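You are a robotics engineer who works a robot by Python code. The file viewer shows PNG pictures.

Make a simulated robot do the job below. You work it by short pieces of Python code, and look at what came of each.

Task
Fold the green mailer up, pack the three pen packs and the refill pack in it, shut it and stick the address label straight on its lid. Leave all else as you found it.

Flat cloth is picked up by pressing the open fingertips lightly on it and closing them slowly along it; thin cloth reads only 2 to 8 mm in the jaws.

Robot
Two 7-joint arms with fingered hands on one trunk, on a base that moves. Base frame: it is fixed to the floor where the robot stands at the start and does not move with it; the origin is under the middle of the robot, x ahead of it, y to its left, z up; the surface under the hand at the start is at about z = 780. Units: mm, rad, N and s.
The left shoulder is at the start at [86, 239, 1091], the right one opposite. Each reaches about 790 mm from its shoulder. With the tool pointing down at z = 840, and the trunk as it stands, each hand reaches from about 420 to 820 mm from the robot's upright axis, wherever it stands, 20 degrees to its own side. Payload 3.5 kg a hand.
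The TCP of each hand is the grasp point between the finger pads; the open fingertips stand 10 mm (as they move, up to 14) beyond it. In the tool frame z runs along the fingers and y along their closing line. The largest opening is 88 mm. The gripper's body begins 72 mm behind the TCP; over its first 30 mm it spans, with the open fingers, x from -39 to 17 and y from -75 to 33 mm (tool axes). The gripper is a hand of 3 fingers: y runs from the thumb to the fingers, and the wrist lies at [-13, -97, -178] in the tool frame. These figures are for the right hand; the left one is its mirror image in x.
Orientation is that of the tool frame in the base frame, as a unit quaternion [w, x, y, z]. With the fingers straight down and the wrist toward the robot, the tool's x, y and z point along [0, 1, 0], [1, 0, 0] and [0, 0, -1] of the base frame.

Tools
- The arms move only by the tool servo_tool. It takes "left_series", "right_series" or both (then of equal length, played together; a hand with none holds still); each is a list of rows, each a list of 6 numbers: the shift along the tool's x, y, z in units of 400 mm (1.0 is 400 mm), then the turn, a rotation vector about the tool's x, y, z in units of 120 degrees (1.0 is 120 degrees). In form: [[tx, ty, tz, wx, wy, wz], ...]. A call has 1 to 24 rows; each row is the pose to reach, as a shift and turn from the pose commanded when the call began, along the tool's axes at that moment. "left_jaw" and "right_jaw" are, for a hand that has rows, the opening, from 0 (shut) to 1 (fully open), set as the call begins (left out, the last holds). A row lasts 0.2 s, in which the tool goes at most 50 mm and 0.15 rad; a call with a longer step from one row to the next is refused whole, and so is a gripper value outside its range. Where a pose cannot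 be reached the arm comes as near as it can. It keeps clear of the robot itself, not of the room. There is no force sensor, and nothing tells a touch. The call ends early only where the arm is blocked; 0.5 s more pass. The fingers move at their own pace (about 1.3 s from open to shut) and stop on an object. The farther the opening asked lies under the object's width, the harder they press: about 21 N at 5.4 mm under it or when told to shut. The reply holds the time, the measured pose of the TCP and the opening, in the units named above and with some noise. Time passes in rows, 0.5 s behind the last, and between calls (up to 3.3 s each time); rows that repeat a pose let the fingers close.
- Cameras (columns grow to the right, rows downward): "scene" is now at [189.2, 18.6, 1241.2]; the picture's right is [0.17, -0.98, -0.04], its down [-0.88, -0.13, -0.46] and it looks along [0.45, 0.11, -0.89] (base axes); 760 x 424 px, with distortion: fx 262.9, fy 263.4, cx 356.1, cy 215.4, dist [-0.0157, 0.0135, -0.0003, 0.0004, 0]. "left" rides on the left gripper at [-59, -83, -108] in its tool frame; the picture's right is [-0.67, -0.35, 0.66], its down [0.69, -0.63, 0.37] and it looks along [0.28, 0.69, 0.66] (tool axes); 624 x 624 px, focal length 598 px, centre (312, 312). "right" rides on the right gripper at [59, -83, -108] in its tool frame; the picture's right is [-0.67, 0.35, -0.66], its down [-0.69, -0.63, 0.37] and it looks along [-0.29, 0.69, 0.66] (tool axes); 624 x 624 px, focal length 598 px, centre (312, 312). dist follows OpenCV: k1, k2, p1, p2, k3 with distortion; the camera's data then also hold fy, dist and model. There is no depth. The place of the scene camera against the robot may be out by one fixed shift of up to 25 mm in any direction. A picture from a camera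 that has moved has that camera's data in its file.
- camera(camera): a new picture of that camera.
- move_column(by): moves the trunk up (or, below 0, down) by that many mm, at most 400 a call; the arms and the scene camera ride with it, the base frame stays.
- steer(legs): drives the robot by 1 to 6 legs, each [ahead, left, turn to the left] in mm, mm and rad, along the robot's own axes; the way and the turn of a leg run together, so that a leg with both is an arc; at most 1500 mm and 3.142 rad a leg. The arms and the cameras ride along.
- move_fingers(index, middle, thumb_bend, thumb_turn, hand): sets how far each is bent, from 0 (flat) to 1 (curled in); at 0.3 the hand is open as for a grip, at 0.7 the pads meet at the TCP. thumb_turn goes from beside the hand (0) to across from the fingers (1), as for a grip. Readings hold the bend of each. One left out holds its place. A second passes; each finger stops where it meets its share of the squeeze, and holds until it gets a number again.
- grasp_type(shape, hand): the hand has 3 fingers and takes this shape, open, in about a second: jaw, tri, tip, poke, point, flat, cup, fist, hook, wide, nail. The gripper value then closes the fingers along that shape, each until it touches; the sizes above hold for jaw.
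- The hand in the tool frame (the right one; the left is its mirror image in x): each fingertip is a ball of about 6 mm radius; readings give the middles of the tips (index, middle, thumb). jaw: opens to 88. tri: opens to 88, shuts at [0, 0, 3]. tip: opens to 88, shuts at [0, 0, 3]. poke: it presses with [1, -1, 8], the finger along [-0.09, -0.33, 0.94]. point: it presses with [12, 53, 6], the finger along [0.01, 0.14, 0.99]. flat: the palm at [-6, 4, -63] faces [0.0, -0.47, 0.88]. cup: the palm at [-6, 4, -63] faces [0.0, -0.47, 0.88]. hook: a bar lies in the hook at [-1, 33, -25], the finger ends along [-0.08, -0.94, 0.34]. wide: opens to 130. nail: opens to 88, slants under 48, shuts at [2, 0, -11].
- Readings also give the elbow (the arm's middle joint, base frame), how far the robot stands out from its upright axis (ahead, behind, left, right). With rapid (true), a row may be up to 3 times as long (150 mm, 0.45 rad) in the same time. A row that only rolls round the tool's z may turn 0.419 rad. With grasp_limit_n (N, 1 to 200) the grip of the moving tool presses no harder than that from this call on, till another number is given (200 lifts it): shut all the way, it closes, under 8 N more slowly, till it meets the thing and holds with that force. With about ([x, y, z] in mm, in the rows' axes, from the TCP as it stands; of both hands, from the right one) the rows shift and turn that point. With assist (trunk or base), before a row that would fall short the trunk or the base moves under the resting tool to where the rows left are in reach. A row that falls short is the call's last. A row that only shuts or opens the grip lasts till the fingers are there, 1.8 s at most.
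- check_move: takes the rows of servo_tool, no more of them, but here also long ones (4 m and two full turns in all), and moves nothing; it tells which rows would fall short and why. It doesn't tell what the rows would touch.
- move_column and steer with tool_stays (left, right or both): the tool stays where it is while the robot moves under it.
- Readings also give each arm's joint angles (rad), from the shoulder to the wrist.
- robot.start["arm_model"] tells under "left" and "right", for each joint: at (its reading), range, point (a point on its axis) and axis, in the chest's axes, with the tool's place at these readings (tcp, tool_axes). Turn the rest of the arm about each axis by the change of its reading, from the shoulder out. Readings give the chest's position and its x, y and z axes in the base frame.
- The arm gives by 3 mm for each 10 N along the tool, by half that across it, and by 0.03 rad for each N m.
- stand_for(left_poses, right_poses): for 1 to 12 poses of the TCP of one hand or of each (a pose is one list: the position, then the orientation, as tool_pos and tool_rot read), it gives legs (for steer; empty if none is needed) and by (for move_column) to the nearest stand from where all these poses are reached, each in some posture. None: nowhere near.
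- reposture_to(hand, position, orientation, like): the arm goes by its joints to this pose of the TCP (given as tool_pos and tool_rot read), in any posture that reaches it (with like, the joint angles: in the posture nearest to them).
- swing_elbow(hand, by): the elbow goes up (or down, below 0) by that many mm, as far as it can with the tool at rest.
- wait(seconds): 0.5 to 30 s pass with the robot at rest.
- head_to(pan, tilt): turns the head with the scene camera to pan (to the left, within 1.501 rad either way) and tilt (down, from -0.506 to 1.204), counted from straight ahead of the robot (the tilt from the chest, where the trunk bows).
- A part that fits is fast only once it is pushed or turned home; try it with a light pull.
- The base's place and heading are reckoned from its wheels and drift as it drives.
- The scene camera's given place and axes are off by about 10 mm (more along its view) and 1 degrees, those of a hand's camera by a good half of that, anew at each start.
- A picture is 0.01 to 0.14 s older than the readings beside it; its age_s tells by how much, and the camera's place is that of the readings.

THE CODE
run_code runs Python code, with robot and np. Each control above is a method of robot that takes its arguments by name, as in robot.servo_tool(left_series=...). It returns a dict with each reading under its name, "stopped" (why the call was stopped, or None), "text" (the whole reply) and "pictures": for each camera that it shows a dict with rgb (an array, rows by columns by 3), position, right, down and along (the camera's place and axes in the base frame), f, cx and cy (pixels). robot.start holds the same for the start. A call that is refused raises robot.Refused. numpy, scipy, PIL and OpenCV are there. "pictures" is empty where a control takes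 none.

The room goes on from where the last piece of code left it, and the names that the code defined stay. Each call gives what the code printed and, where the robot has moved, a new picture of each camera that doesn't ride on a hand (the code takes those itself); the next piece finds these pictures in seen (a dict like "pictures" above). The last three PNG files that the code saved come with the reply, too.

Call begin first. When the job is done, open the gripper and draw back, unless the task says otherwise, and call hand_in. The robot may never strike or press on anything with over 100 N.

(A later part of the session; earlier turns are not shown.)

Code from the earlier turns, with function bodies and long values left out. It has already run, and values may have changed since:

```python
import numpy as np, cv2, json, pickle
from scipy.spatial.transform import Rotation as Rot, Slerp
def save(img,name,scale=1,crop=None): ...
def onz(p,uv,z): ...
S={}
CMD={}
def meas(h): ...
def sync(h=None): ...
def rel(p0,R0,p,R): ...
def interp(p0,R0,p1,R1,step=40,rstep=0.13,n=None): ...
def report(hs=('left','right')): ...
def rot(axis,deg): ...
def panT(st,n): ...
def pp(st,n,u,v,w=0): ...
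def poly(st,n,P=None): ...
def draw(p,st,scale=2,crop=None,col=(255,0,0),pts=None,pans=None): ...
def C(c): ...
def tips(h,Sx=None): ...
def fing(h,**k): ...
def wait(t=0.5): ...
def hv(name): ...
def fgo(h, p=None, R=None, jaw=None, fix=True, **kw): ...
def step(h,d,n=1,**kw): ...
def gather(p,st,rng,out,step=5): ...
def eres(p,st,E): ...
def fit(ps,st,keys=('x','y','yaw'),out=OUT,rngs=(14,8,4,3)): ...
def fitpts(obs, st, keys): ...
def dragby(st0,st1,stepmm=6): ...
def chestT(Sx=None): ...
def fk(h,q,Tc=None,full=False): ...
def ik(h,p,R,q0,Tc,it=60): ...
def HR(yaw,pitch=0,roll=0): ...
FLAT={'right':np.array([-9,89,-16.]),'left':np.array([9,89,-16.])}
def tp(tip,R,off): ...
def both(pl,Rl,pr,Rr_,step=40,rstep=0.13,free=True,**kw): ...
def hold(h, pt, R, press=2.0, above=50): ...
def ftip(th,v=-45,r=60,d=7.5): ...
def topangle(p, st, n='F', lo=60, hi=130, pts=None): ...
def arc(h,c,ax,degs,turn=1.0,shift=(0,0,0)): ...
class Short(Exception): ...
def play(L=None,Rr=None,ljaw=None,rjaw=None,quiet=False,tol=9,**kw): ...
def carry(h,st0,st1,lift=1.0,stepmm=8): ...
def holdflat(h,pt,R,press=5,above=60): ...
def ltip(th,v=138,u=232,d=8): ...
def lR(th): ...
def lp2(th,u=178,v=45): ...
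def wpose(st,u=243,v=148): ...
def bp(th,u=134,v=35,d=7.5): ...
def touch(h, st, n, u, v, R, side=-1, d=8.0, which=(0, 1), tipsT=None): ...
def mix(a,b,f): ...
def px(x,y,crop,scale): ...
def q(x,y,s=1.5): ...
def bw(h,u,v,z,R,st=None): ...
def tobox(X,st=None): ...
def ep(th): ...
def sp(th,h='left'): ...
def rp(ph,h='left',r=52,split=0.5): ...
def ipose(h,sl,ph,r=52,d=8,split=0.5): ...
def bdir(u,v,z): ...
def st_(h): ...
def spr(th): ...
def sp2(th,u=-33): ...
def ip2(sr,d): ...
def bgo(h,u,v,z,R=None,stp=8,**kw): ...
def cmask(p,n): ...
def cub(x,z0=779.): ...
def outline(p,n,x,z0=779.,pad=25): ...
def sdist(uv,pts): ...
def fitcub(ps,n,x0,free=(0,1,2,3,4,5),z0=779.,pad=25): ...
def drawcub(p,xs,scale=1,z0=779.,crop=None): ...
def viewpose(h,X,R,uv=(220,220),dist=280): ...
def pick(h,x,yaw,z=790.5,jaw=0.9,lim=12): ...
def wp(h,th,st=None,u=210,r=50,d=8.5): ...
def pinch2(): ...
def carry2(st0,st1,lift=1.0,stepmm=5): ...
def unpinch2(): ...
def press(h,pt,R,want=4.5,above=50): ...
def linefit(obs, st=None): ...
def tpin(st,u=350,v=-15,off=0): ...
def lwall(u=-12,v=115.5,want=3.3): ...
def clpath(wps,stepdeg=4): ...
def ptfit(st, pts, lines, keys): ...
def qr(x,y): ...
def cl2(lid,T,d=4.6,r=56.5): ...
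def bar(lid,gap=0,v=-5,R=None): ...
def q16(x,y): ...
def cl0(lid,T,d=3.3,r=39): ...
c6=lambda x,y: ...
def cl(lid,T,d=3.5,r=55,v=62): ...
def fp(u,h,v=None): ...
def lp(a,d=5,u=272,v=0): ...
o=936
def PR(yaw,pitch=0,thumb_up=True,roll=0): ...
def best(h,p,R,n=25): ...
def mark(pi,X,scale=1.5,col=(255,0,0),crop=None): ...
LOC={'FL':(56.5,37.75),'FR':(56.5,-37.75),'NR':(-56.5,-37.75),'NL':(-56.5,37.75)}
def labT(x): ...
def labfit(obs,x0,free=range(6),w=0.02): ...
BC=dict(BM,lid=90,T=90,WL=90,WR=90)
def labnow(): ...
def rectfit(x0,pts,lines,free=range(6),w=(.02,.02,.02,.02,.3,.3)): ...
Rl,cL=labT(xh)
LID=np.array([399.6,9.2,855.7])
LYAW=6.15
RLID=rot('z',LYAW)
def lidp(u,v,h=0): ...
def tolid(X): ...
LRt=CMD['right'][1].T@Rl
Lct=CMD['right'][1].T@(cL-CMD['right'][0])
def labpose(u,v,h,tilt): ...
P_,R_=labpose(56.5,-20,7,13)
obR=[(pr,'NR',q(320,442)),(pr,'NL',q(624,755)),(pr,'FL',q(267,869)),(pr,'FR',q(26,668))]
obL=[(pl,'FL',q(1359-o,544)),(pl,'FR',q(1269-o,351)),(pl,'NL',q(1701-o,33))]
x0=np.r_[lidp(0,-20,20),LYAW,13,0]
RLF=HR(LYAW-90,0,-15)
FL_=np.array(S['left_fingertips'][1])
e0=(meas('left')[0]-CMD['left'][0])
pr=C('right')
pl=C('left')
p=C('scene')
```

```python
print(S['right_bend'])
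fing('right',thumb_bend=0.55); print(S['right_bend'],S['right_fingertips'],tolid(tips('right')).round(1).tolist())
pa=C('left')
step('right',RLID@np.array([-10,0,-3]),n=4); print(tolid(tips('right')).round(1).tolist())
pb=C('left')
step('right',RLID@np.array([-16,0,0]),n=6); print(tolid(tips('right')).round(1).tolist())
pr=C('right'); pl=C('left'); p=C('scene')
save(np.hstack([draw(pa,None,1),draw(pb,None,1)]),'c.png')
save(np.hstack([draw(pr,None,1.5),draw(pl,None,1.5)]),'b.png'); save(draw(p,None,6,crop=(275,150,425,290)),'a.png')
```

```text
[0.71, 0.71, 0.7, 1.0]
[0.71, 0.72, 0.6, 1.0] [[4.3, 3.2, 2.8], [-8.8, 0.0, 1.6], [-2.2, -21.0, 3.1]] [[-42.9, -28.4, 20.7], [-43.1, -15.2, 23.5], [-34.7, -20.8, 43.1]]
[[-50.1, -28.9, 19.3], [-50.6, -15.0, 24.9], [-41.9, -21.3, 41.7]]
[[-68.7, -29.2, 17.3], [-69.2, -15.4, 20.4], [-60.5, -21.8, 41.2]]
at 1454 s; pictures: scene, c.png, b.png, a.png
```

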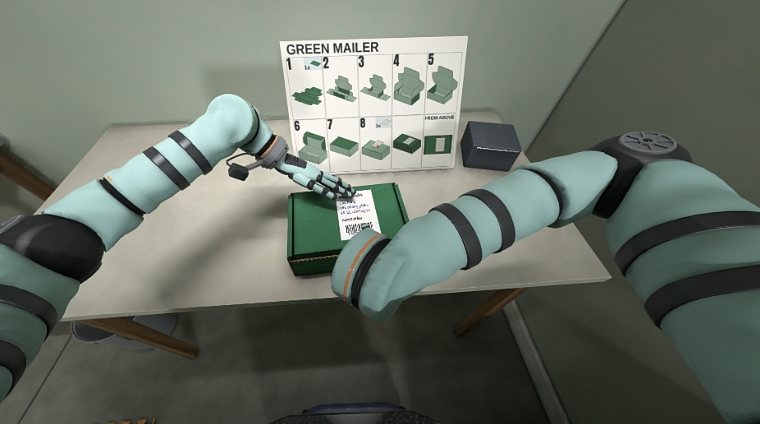

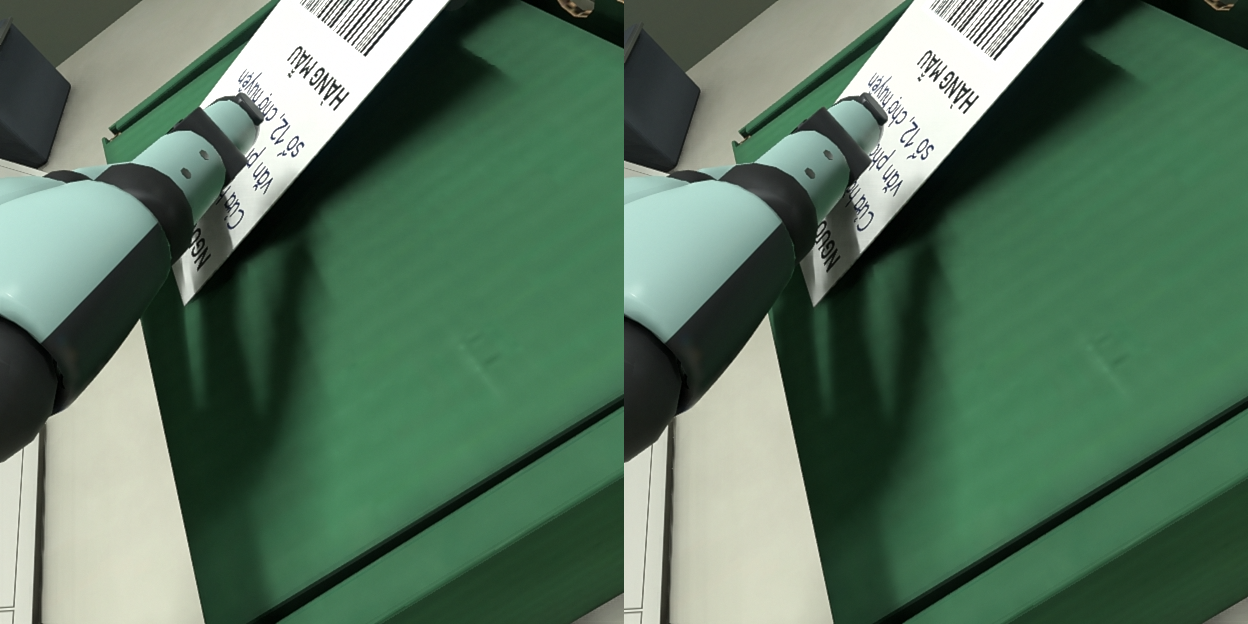

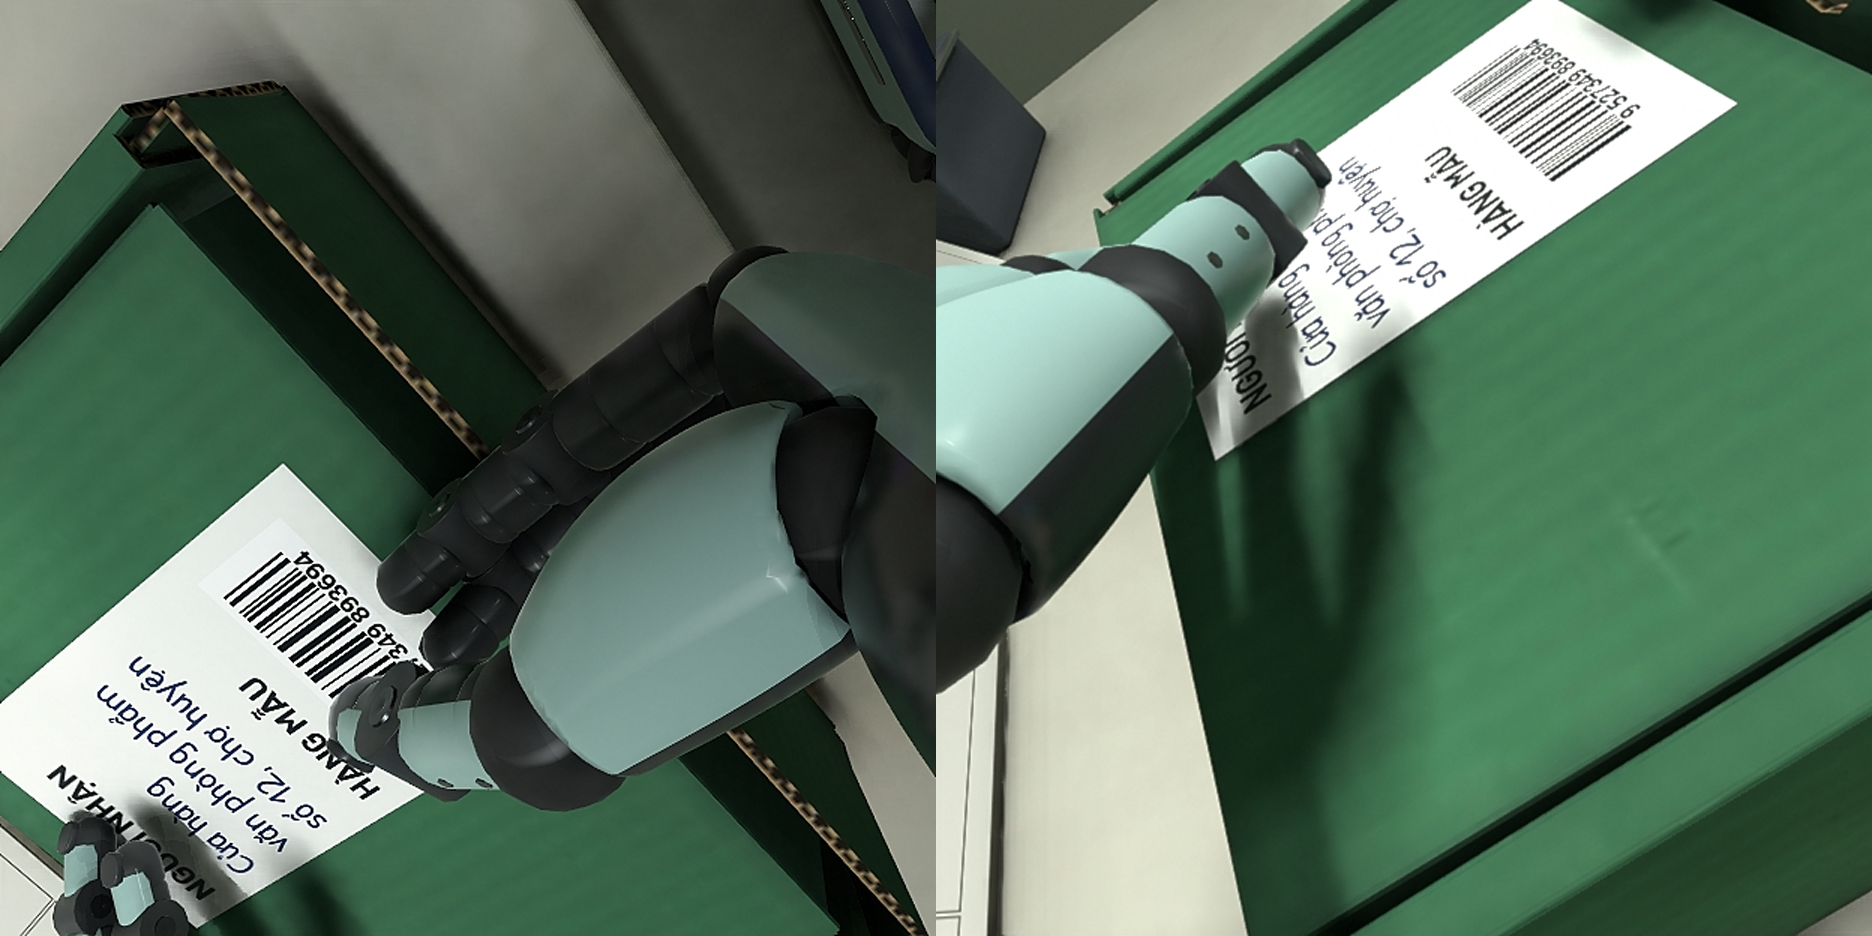

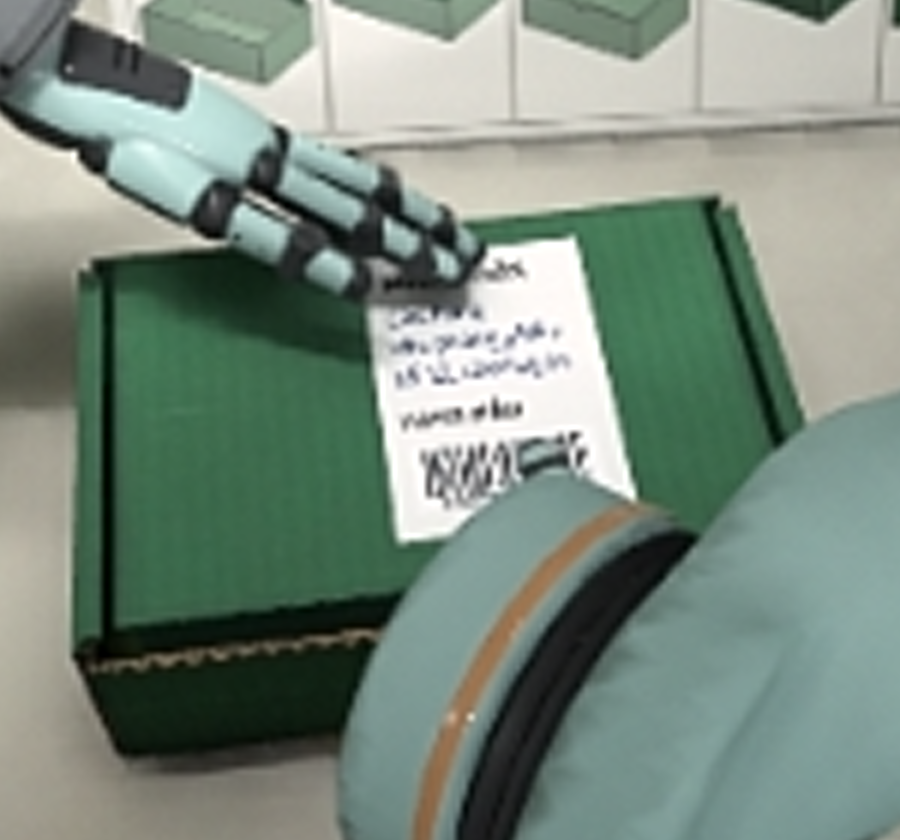

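```python
step('right',[0,0,25],n=2); pr0=C('right')
step('right',[-10,-200,40],n=6); wait(0.5); print(S['right_elbow'])
pr=C('right'); pl=C('left'); p=C('scene')
save(np.hstack([draw(pr0,None,1.5),draw(pr,None,1.5)]),'b.png'); save(draw(p,None,6,crop=(275,150,425,290)),'a.png')
```

```text
right hand would fall short: row 4, 5, 6 (row 4: joint 4 at its end (1 is at the shoulder); short by 29.0 mm and 0.0 rad; another posture of the arm reaches the last pose; with assist the robot looks for a place from which the rows are in reach)
right fingertips at the last pose, as now bent (base frame): [[324.0, -226.0, 937.0], [322.0, -213.0, 941.0], [331.0, -218.0, 961.0]]
Traceback (most recent call last):
  File "code218", line 2, in <module>
    step('right',[-10,-200,40],n=6); wait(0.5); print(S['right_elbow'])
    ~~~~^^^^^^^^^^^^^^^^^^^^^^^^^^^
Short: would fall short; nothing moved in this call
at 1455 s; pictures: scene
```

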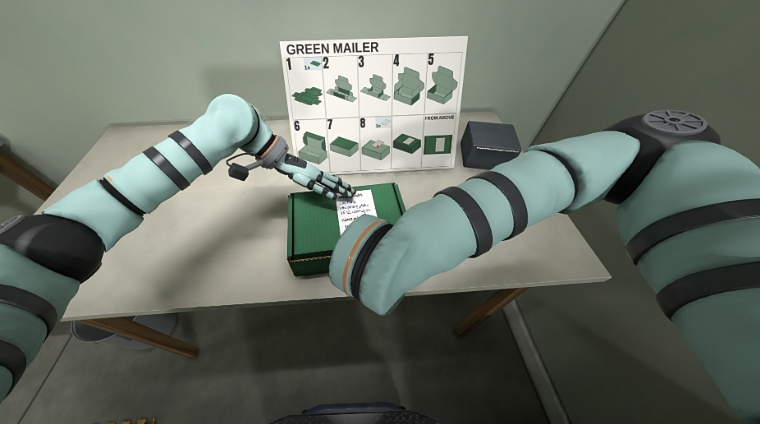

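```python
step('right',[20,-60,25],n=2); step('right',[100,-210,15],n=6); wait(0.5); print(S['right_elbow'],S['right_joint angles']); report()
pr=C('right'); pl=C('left'); p=C('scene')
save(draw(pr0,None,1.5),'b.png'); save(draw(p,None,6,crop=(275,160,425,290)),'a.png')
```

```text
[110.1, -493.8, 1130.2] [1.3, 1.527, -1.103, 2.117, 1.48, -1.267, -1.859]
left pos [432.2  85.3 846.8] err [1.  0.7 0.8] rerr [-0.014 -0.007 -0.   ] gap 0.0 t 1458.4
right pos [ 450.6 -290.5  940.6] err [-0.4  1.8 -0.1] rerr [0.001 0.001 0.   ] gap 11.3 t 1458.4
at 1458 s; pictures: scene, b.png, a.png
```

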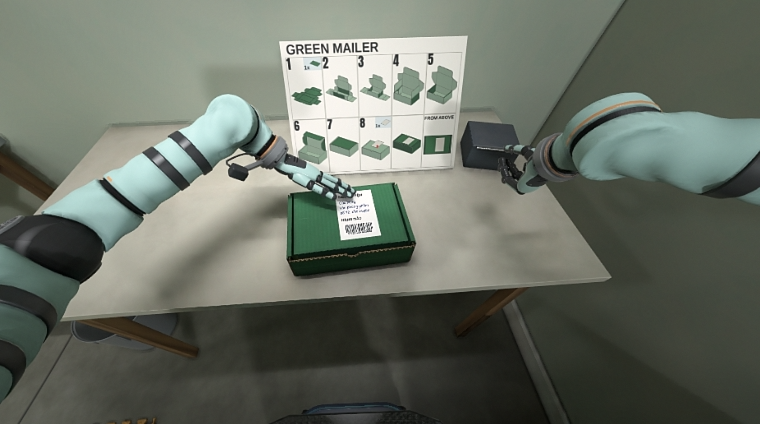

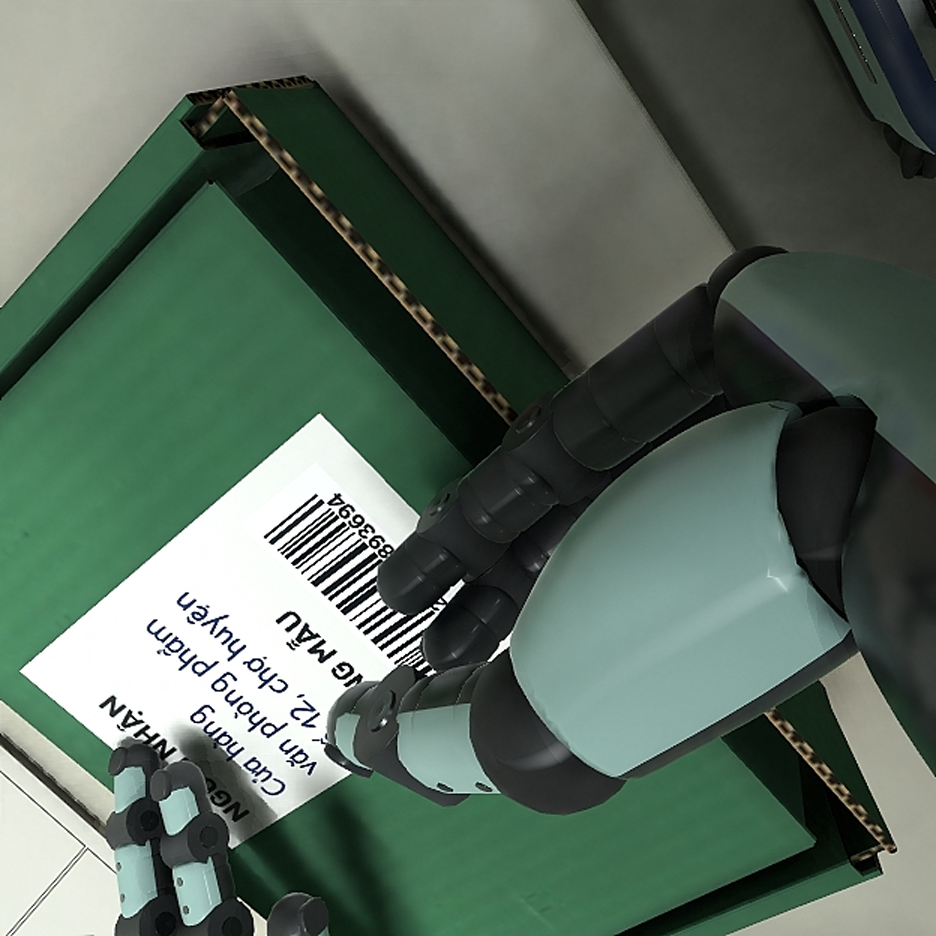

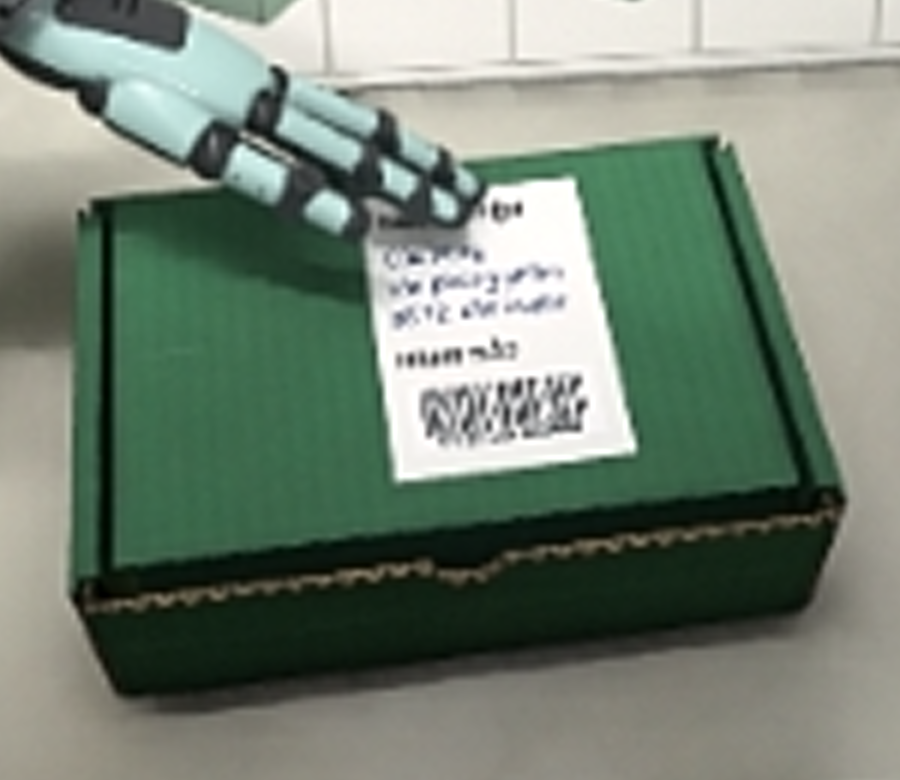

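```python
def dab(u,v,want=2.2,hmin=-4):
    p0,R0=CMD['left']; cur=tolid(p0+R0@FL_)[0]
    rows=[tp(lidp(cur[0],cur[1],16),RLF,FL_)]+interp(*tp(lidp(cur[0],cur[1],16),RLF,FL_),*tp(lidp(u,v,14),RLF,FL_),30)+[tp(lidp(u,v,14),RLF,FL_)]
    play(L=rows,quiet=True); e0=(meas('left')[0]+meas('left')[1]@FL_-lidp(u,v,14))[2]
    h=5.5
    while True:
        play(L=[tp(lidp(u,v,h),RLF,FL_)]*2,quiet=True)
        t=tolid(tips('left'))[1]; e=t[2]-h-e0
        if e>want or h<=hmin: break
        h-=1.5
    wait(0.6); print((u,v),'cmd h',h,'tip',t.round(1),'give',round(e,1))
for uv in ((28,-17),(0,-17)): dab(*uv)
pl=C('left'); p=C('scene'); save(draw(pl,None,1.5),'b.png'); save(draw(p,None,6,crop=(275,160,425,290)),'a.png')
```

```text
(28, -17) cmd h 2.5 tip [ 27.5 -20.    3.7] give 2.2
(0, -17) cmd h 4.0 tip [ -0.7 -18.1   4.3] give 3.3
at 1466 s; pictures: scene, b.png, a.png
```

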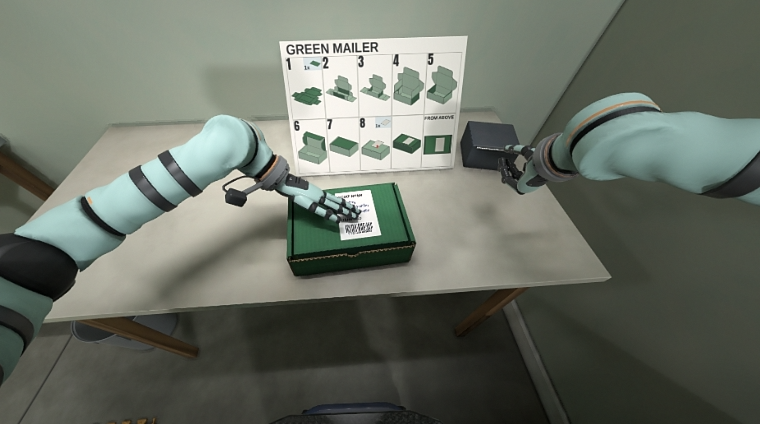

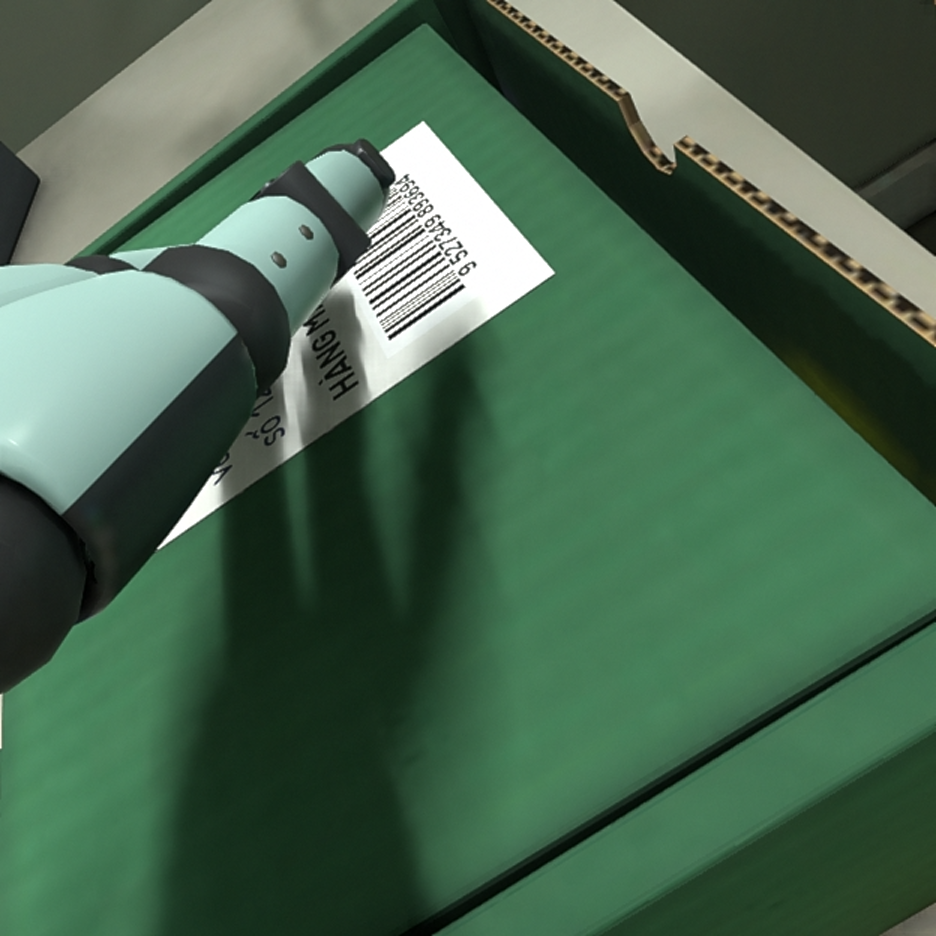

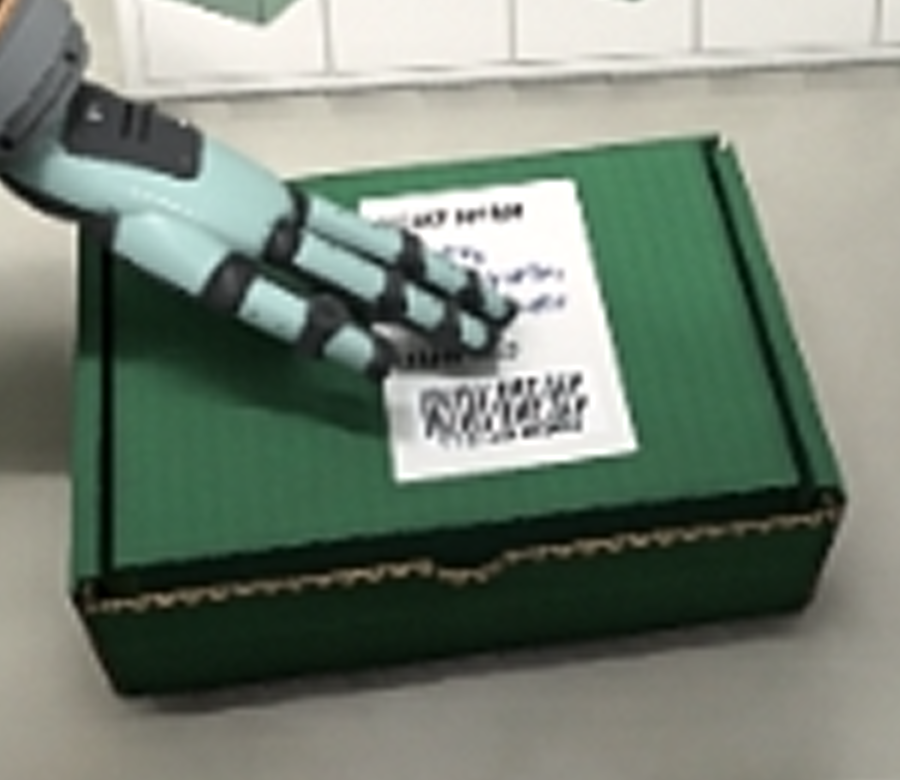

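```python
def rerr(h): return Rot.from_matrix(CMD[h][1].T@meas(h)[1]).as_rotvec()
def dab(u,v,want=3.5,hmin=-8,h0=4):
    p0,R0=CMD['left']; cur=tolid(p0+R0@FL_)[0]
    rows=[tp(lidp(cur[0],cur[1],9),RLF,FL_),tp(lidp(cur[0],cur[1],15),RLF,FL_)]+interp(*tp(lidp(cur[0],cur[1],15),RLF,FL_),*tp(lidp(u,v,14),RLF,FL_),30)+[tp(lidp(u,v,9),RLF,FL_)]*2
    play(L=rows,quiet=True); e0=tolid(tips('left'))[1,2]-9
    h=h0; log=[]
    while True:
        play(L=[tp(lidp(u,v,h),RLF,FL_)]*2,quiet=True)
        t=tolid(tips('left'))[1]; e=t[2]-h-e0; r_=rerr('left')[0]; log.append((h,round(t[2],1),round(r_,3)))
        if (e>want and abs(r_)>0.008) or abs(r_)>0.016 or h<=hmin: break
        h-=1.5
    wait(0.8); print((u,v),round(e0,1),[tuple(map(float,l)) for l in log])
for uv in ((0,-17),(-36,-17)): dab(*uv)
pl=C('left'); p=C('scene'); save(draw(pl,None,1.5),'b.png'); save(draw(p,None,6,crop=(275,160,425,290)),'a.png')
```

```text
(0, -17) -4.5 [(4.0, 5.5, -0.004), (2.5, 5.1, -0.01)]
(-36, -17) -2.1 [(4.0, 3.5, -0.002), (2.5, 2.8, -0.01), (1.0, 2.6, -0.012)]
at 1475 s; pictures: scene, b.png, a.png
```

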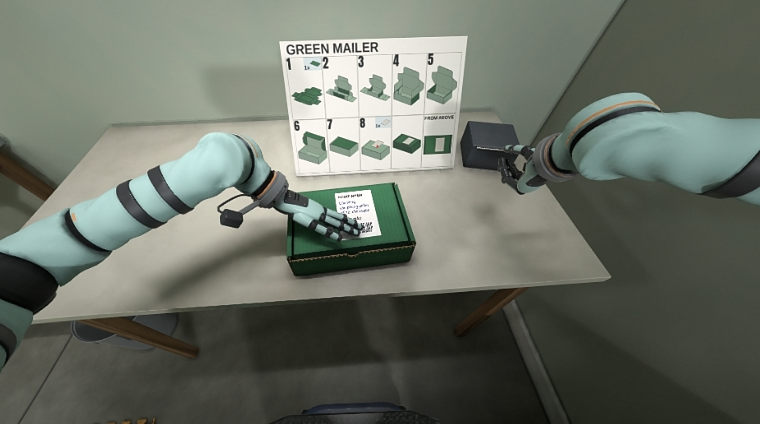

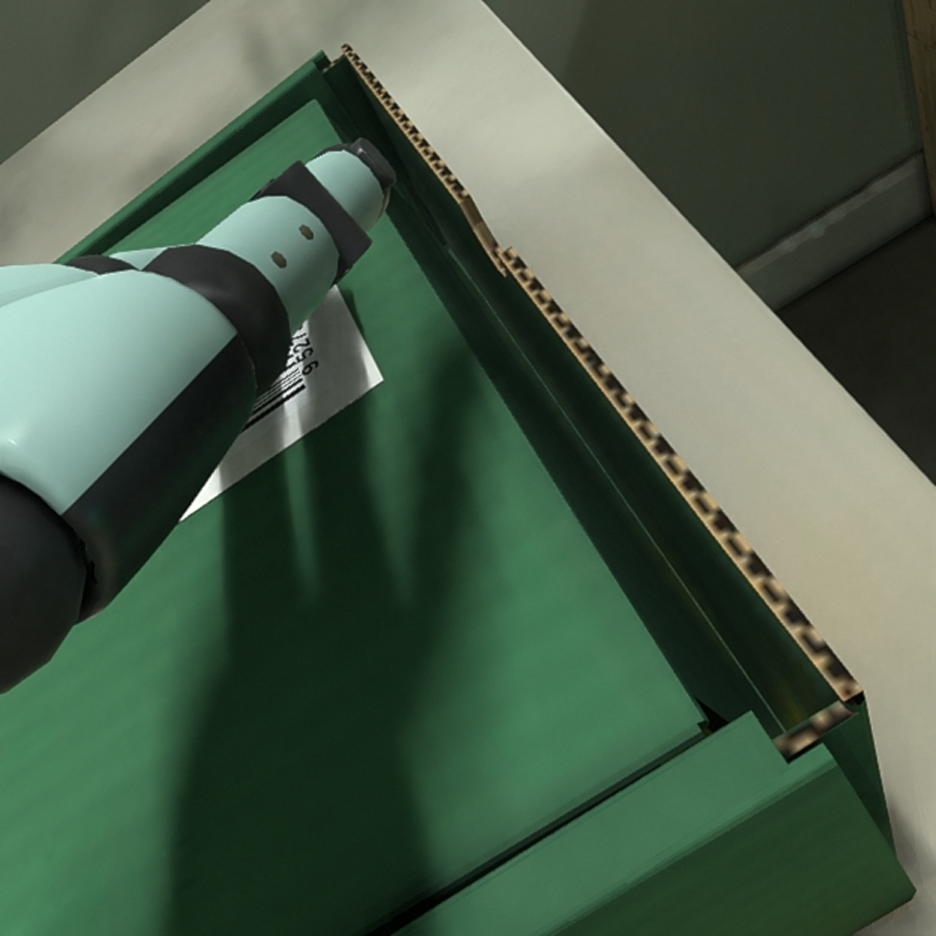

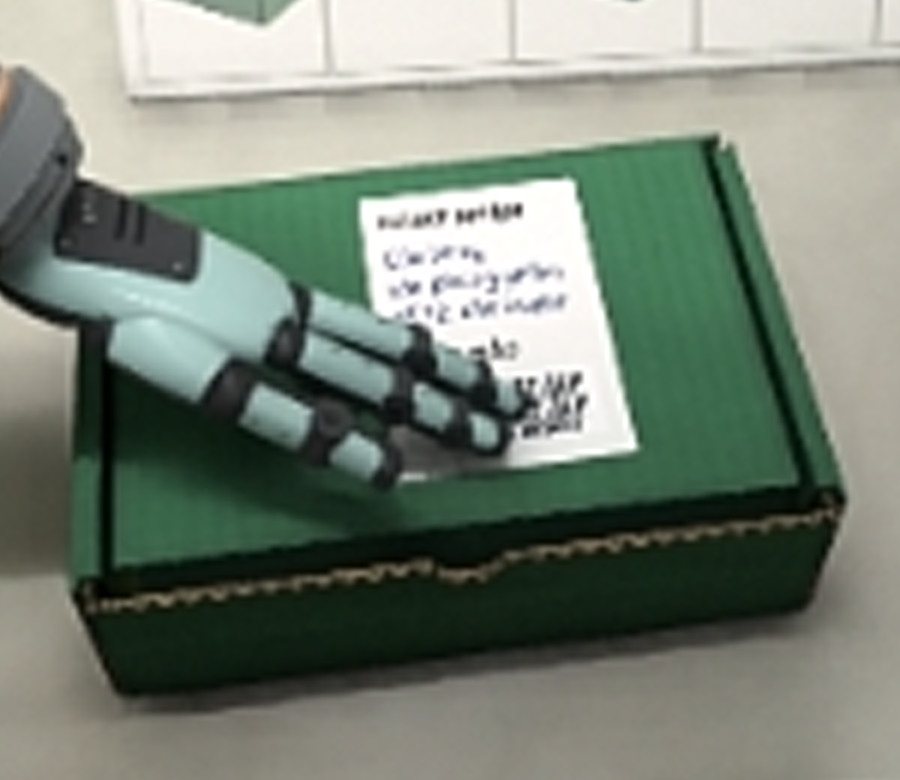

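```python
for uv,h0 in (((-44,-43),1.5),((0,-43),2.5),((44,-43),4),((44,9),4),((0,9),2.5),((-44,9),1.5),((0,-17),1)): dab(*uv,h0=h0)
step('left',[0,0,12],n=2); step('left',[0,60,50],n=3); wait(1)
pl=C('left'); p=C('scene'); save(draw(pl,None,1.5),'b.png'); save(draw(p,None,6,crop=(275,160,425,290)),'a.png')
```

```text
(-44, -43) -2.5 [(1.5, 3.4, -0.01)]
(0, -43) -2.4 [(2.5, 3.4, -0.01), (1.0, 2.7, -0.016)]
(44, -43) -1.4 [(4.0, 5.8, -0.006), (2.5, 5.0, -0.01)]
(44, 9) -0.9 [(4.0, 6.0, -0.008), (2.5, 6.3, -0.01)]
(0, 9) -2.2 [(2.5, 4.3, -0.006), (1.0, 3.5, -0.012)]
(-44, 9) -3.0 [(1.5, 3.6, -0.006), (0.0, 3.1, -0.01)]
(0, -17) -0.6 [(1.0, 6.5, -0.01)]
at 1502 s; pictures: scene, b.png, a.png
```

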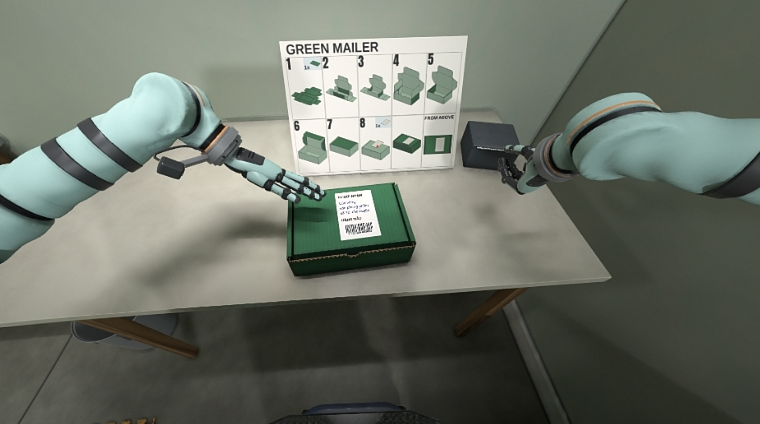

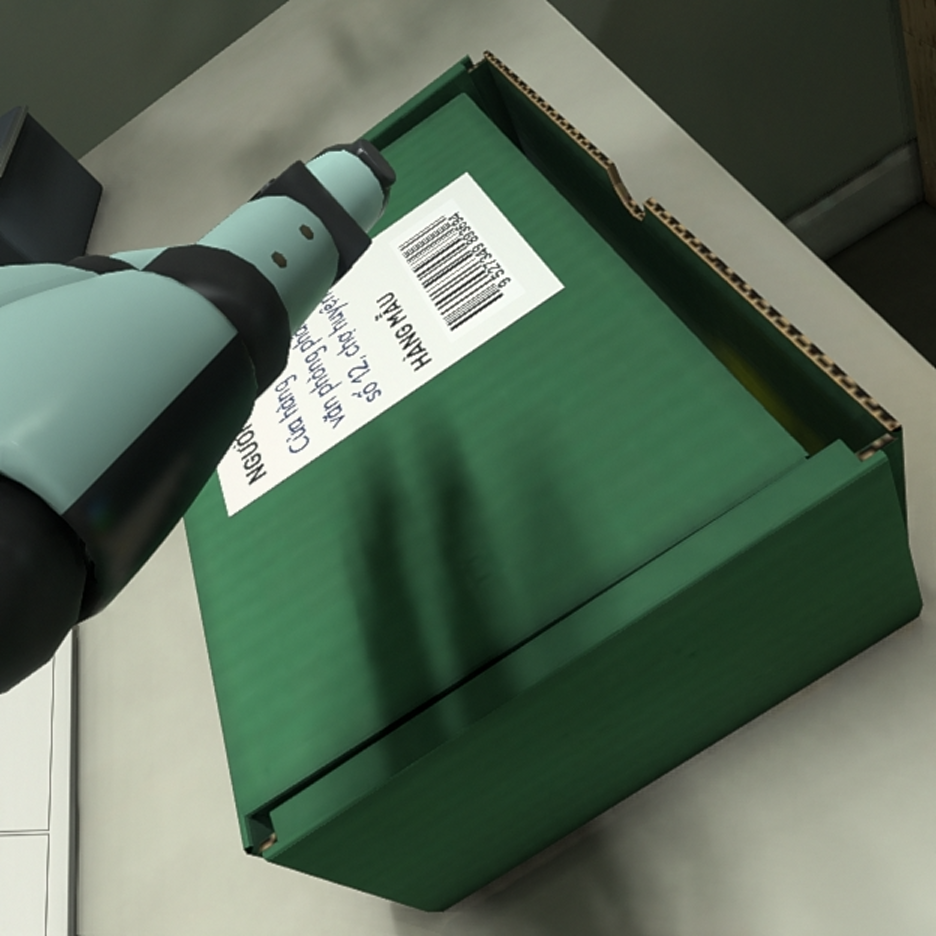

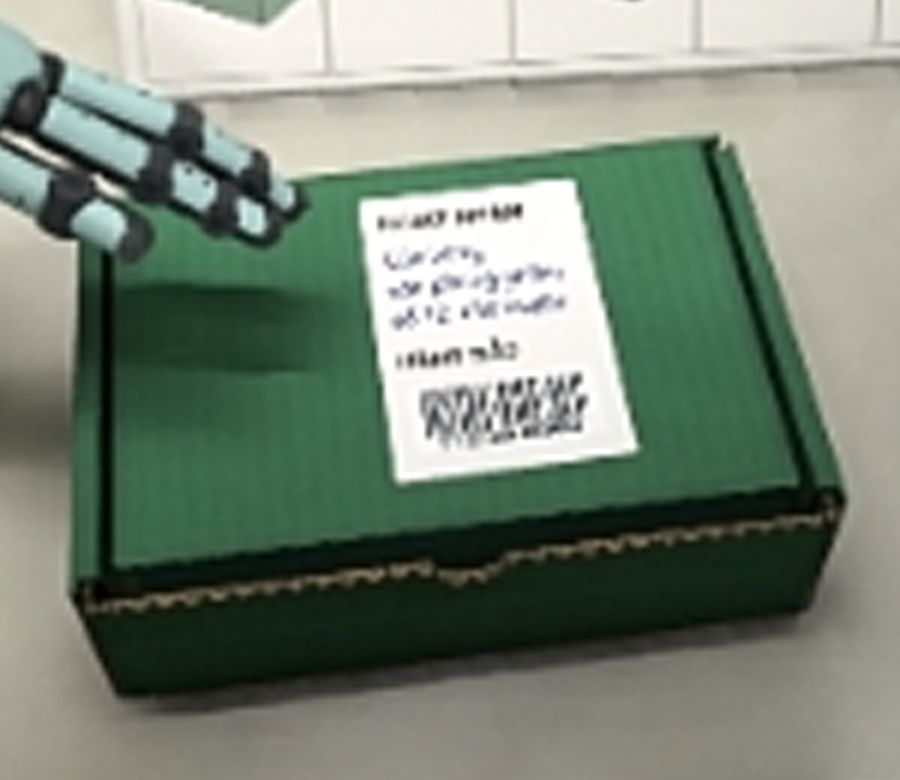

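```python
c7=lambda x,y: px(x,y,(275,160),6)
for n in ('SL','TL','B','FL'):
    Q=poly(BC,n); T_=np.linalg.inv(panT(BC,n)); print(n,(Q@T_[:3,:3].T+T_[:3,3]).round(1)[:,:2].tolist())
pts=[(pl,'F',-149.5,-112.3,q(487,54)),(pl,'F',-149.5,112.3,q(897,425)),(pl,'F',-149.5,10,q(652,203)),(pl,'lid',294.5,-104.6,q(463,95)),(pl,'lid',149.3,104.6,q(250,822)),
     (pl,'base',-74.3,115.7,q(917,608)),(pl,'base',74.3,115.7,q(438,903)),
     (p,'lid',294.5,104.6,c7(116,572)),(p,'lid',294.5,-104.6,c7(797,487)),(p,'lid',149.3,-104.6,c7(703,140)),(p,'F',-149.5,112.3,c7(88,606)),(p,'F',-149.5,-112.3,c7(838,512)),(p,'base',-74.3,115.7,c7(122,692)),(p,'base',-74.3,-115.7,c7(802,608))]
st=ptfit(dict(BC,x=392,F=86,B=86,lid=95),pts,[],('x','y','yaw','F','B','lid'))
save(draw(pl,st,1.5),'b.png'); save(draw(p,st,6,crop=(275,160,425,290)),'a.png')
```

```text
SL [[-75.0, 115.7], [-75.0, 191.3], [75.0, 191.3], [75.0, 115.7]]
TL [[-71.0, 191.3], [-71.0, 197.5], [71.0, 197.5], [71.0, 191.3]]
B [[74.3, -112.3], [149.3, -112.3], [149.3, 112.3], [74.3, 112.3]]
FL [[-77.0, 112.3], [-77.0, 178.0], [-81.0, 181.7], [-131.0, 181.7], [-144.0, 157.0], [-147.0, 112.3]]
{'x': 393.5, 'y': 10.6, 'yaw': 5.9, 'F': 84.4, 'B': 86.7, 'lid': 94.7} [-0.4  0.1  0.1 -0.4 -4.1 -3.5  1.1 -0.2 -4.1 -4.5  0.3  3.7  1.4  5.4  0.1 -0.9  0.  -0.8 -1.2 -0.  -0.1  0.5 -0.3  0.5  0.3  0.7  0.1 -0. ]
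at 1502 s; pictures: b.png, a.png
```

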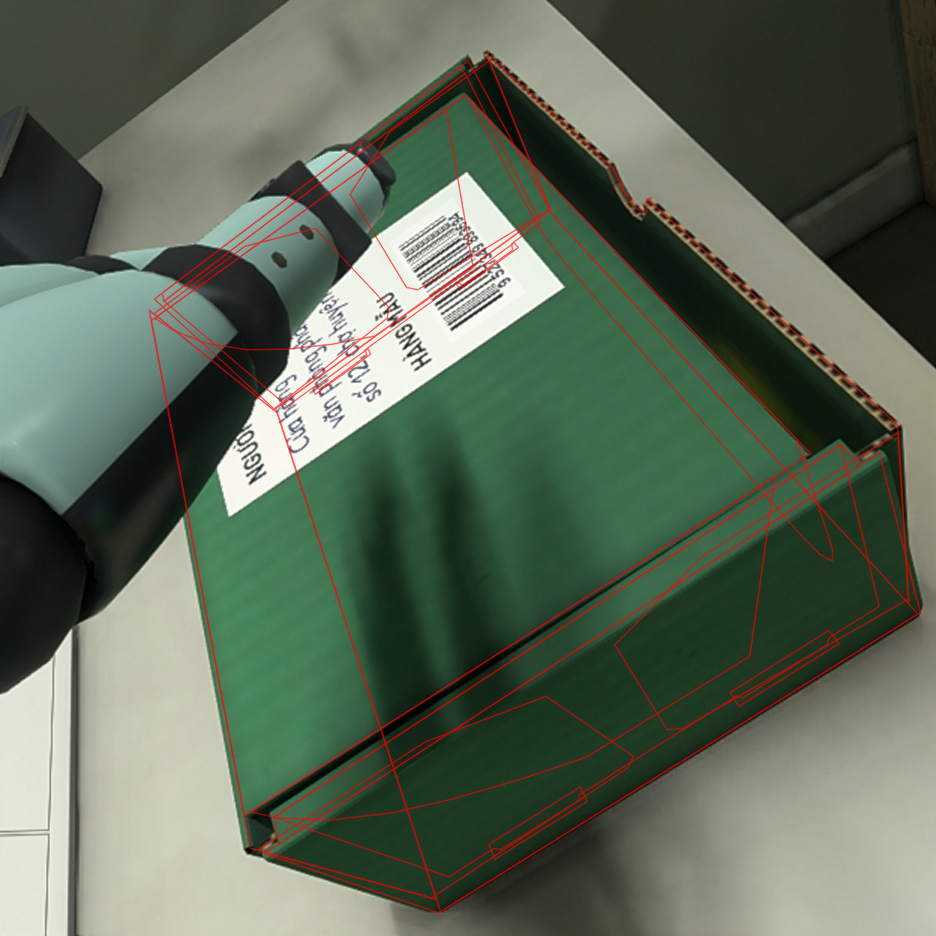

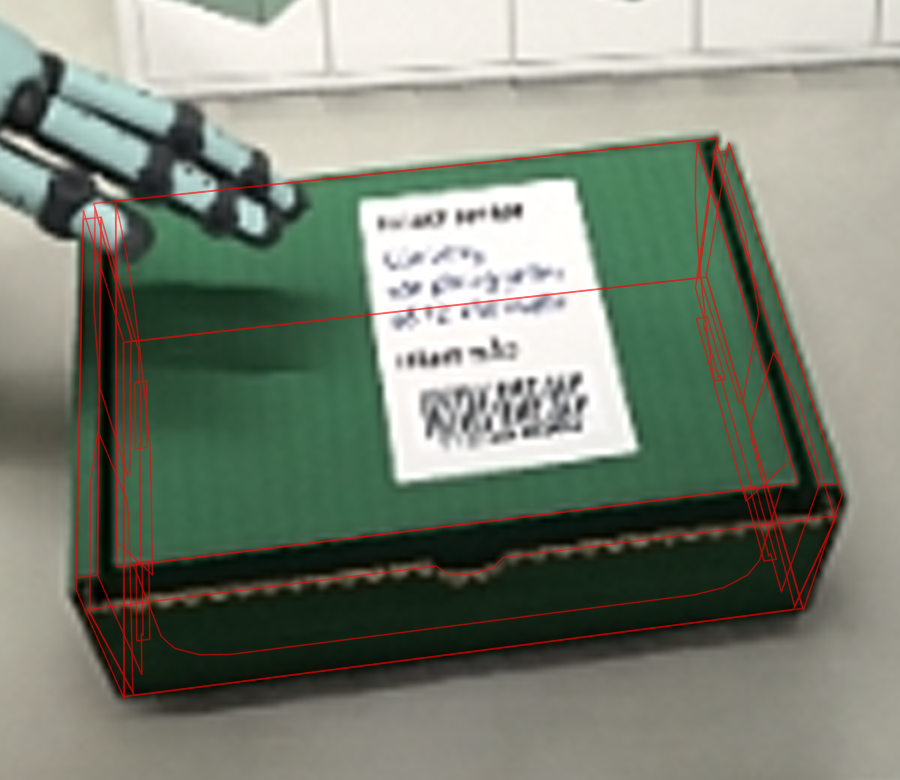

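```python
BC=dict(st); yw=BC['yaw']
def bp(u,v,h): return pp(BC,'base',u,v,h)
step('left',[0,0,30],n=2)
fing('left',index=0.3,middle=0.3); print(S['left_fingertips'])
RLB=HR(yw,0); FB=np.array(S['left_fingertips'])[:2].mean(0)
fgo('left',*tp(bp(93,0,125),RLB,FB)); print(S['left_elbow'],S['left_joint angles'])
RF_=PR(yw,15)
sync('right')
rows=interp(*CMD['right'],bp(-20,-150,150),RF_,40,0.13)+interp(bp(-20,-150,150),RF_,bp(-100,0,125),RF_,40,0.13)+interp(bp(-100,0,125),RF_,bp(-102,0,58),RF_,25,0.13)
c=robot.check_move(right_series=[rel(*CMD['right'],a,b) for a,b in rows]); print(c['text'])
pl=C('left'); save(draw(pl,BC,1.5),'b.png')
```

```text
[[-5.6, 68.1, -8.0], [9.4, 67.5, 0.5], [-33.1, 48.2, -40.1]]
left pos [419.9  11.1 901.2] err [ 1.2 -0.2 -0.3] rerr [ 0.004 -0.004 -0.002] gap 37.1 t 1508.2
[284.5, 297.7, 1099.5] [1.684, 0.613, -1.318, 1.803, 1.518, -1.915, 2.279]
every row is in reach
right fingertips at the last pose, as now bent (base frame): [[296.0, -4.0, 835.0], [293.0, 9.0, 839.0], [302.0, 3.0, 860.0]]
at 1508 s; pictures: scene, b.png
```

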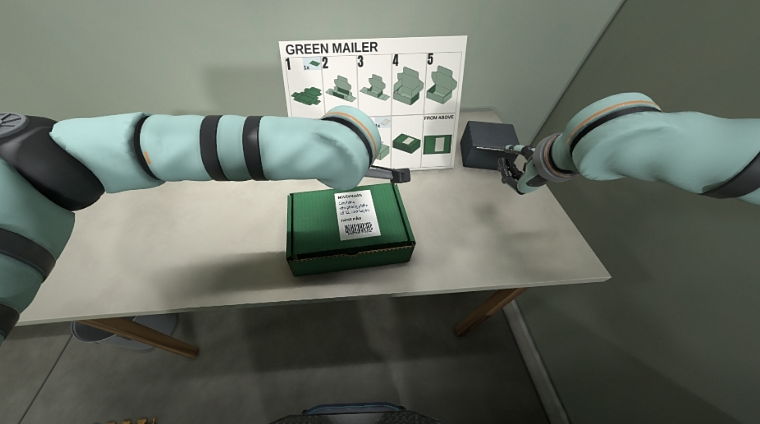

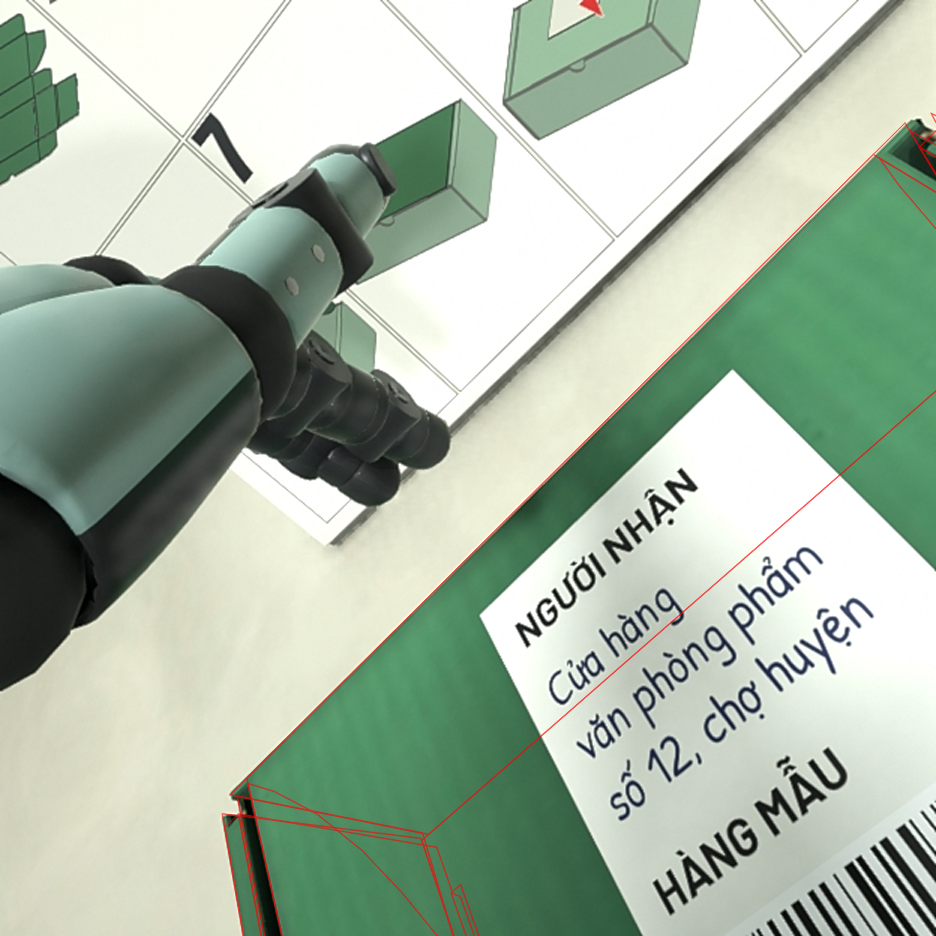

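```python
wait(0.5); FB=np.array(S['left_fingertips'])[:2].mean(0); print(S['left_fingertips'])
fgo('left',*tp(bp(93,170,135),RLB,FB),fix=False)
sync('right')
rows=interp(*CMD['right'],bp(-20,-150,150),RF_,40,0.13)+interp(bp(-20,-150,150),RF_,bp(-102,0,125),RF_,40,0.13)
play(Rr=rows,rjaw=0,grasp_limit_n=8); print(S['right_elbow'])
fgo('right',bp(-102,0,58),RF_); print(S['right_elbow'],S['right_joint angles'],tobox(tips('right'),BC).round(1).tolist())
fgo('left',*tp(bp(95,0,110),RLB,FB),fix=False); fgo('left',*tp(bp(95,0,64),RLB,FB)); print(tobox(tips('left'),BC).round(1).tolist())
pl=C('left'); pr=C('right'); save(np.hstack([draw(pl,None,1.5),draw(pr,BC,1.5)]),'b.png')
```

```text
[[-5.7, 45.8, 2.7], [8.8, 49.5, 3.9], [-33.1, 48.2, -40.1]]
left pos [421.3 185.6 919.8] err [0.  2.8 1.2] rerr [ 0.003 -0.003 -0.002] gap 37.1 t 1510.2
right pos [293.9  -0.3 906.7] err [ 1.9 -0.5  1.4] rerr [-0.006  0.006 -0.002] gap 0.0 t 1513.3
[281.5, -251.2, 1093.7]
right pos [290.9   2.2 839.8] err [-1.1  2.   1.5] rerr [ 0.002 -0.002 -0.001] gap 0.0 t 1514.7
[270.9, -253.8, 1028.2] [1.511, 0.49, -1.592, 2.285, 1.332, -2.168, -0.356] [[-100.9, -2.6, 56.6], [-100.2, 10.5, 57.8], [-100.5, 3.2, 62.6]]
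left pos [439.7  10.8 895.8] err [-1.  -3.2  2.2] rerr [0.003 0.006 0.007] gap 37.1 t 1516.1
left pos [440.3  14.  848.4] err [-0.4  0.   0.8] rerr [ 0.    -0.003 -0.001] gap 37.1 t 1518.2
[[92.7, -7.2, 65.5], [96.4, 7.3, 64.3], [95.0, -34.6, 108.3]]
at 1518 s; pictures: scene, b.png
```

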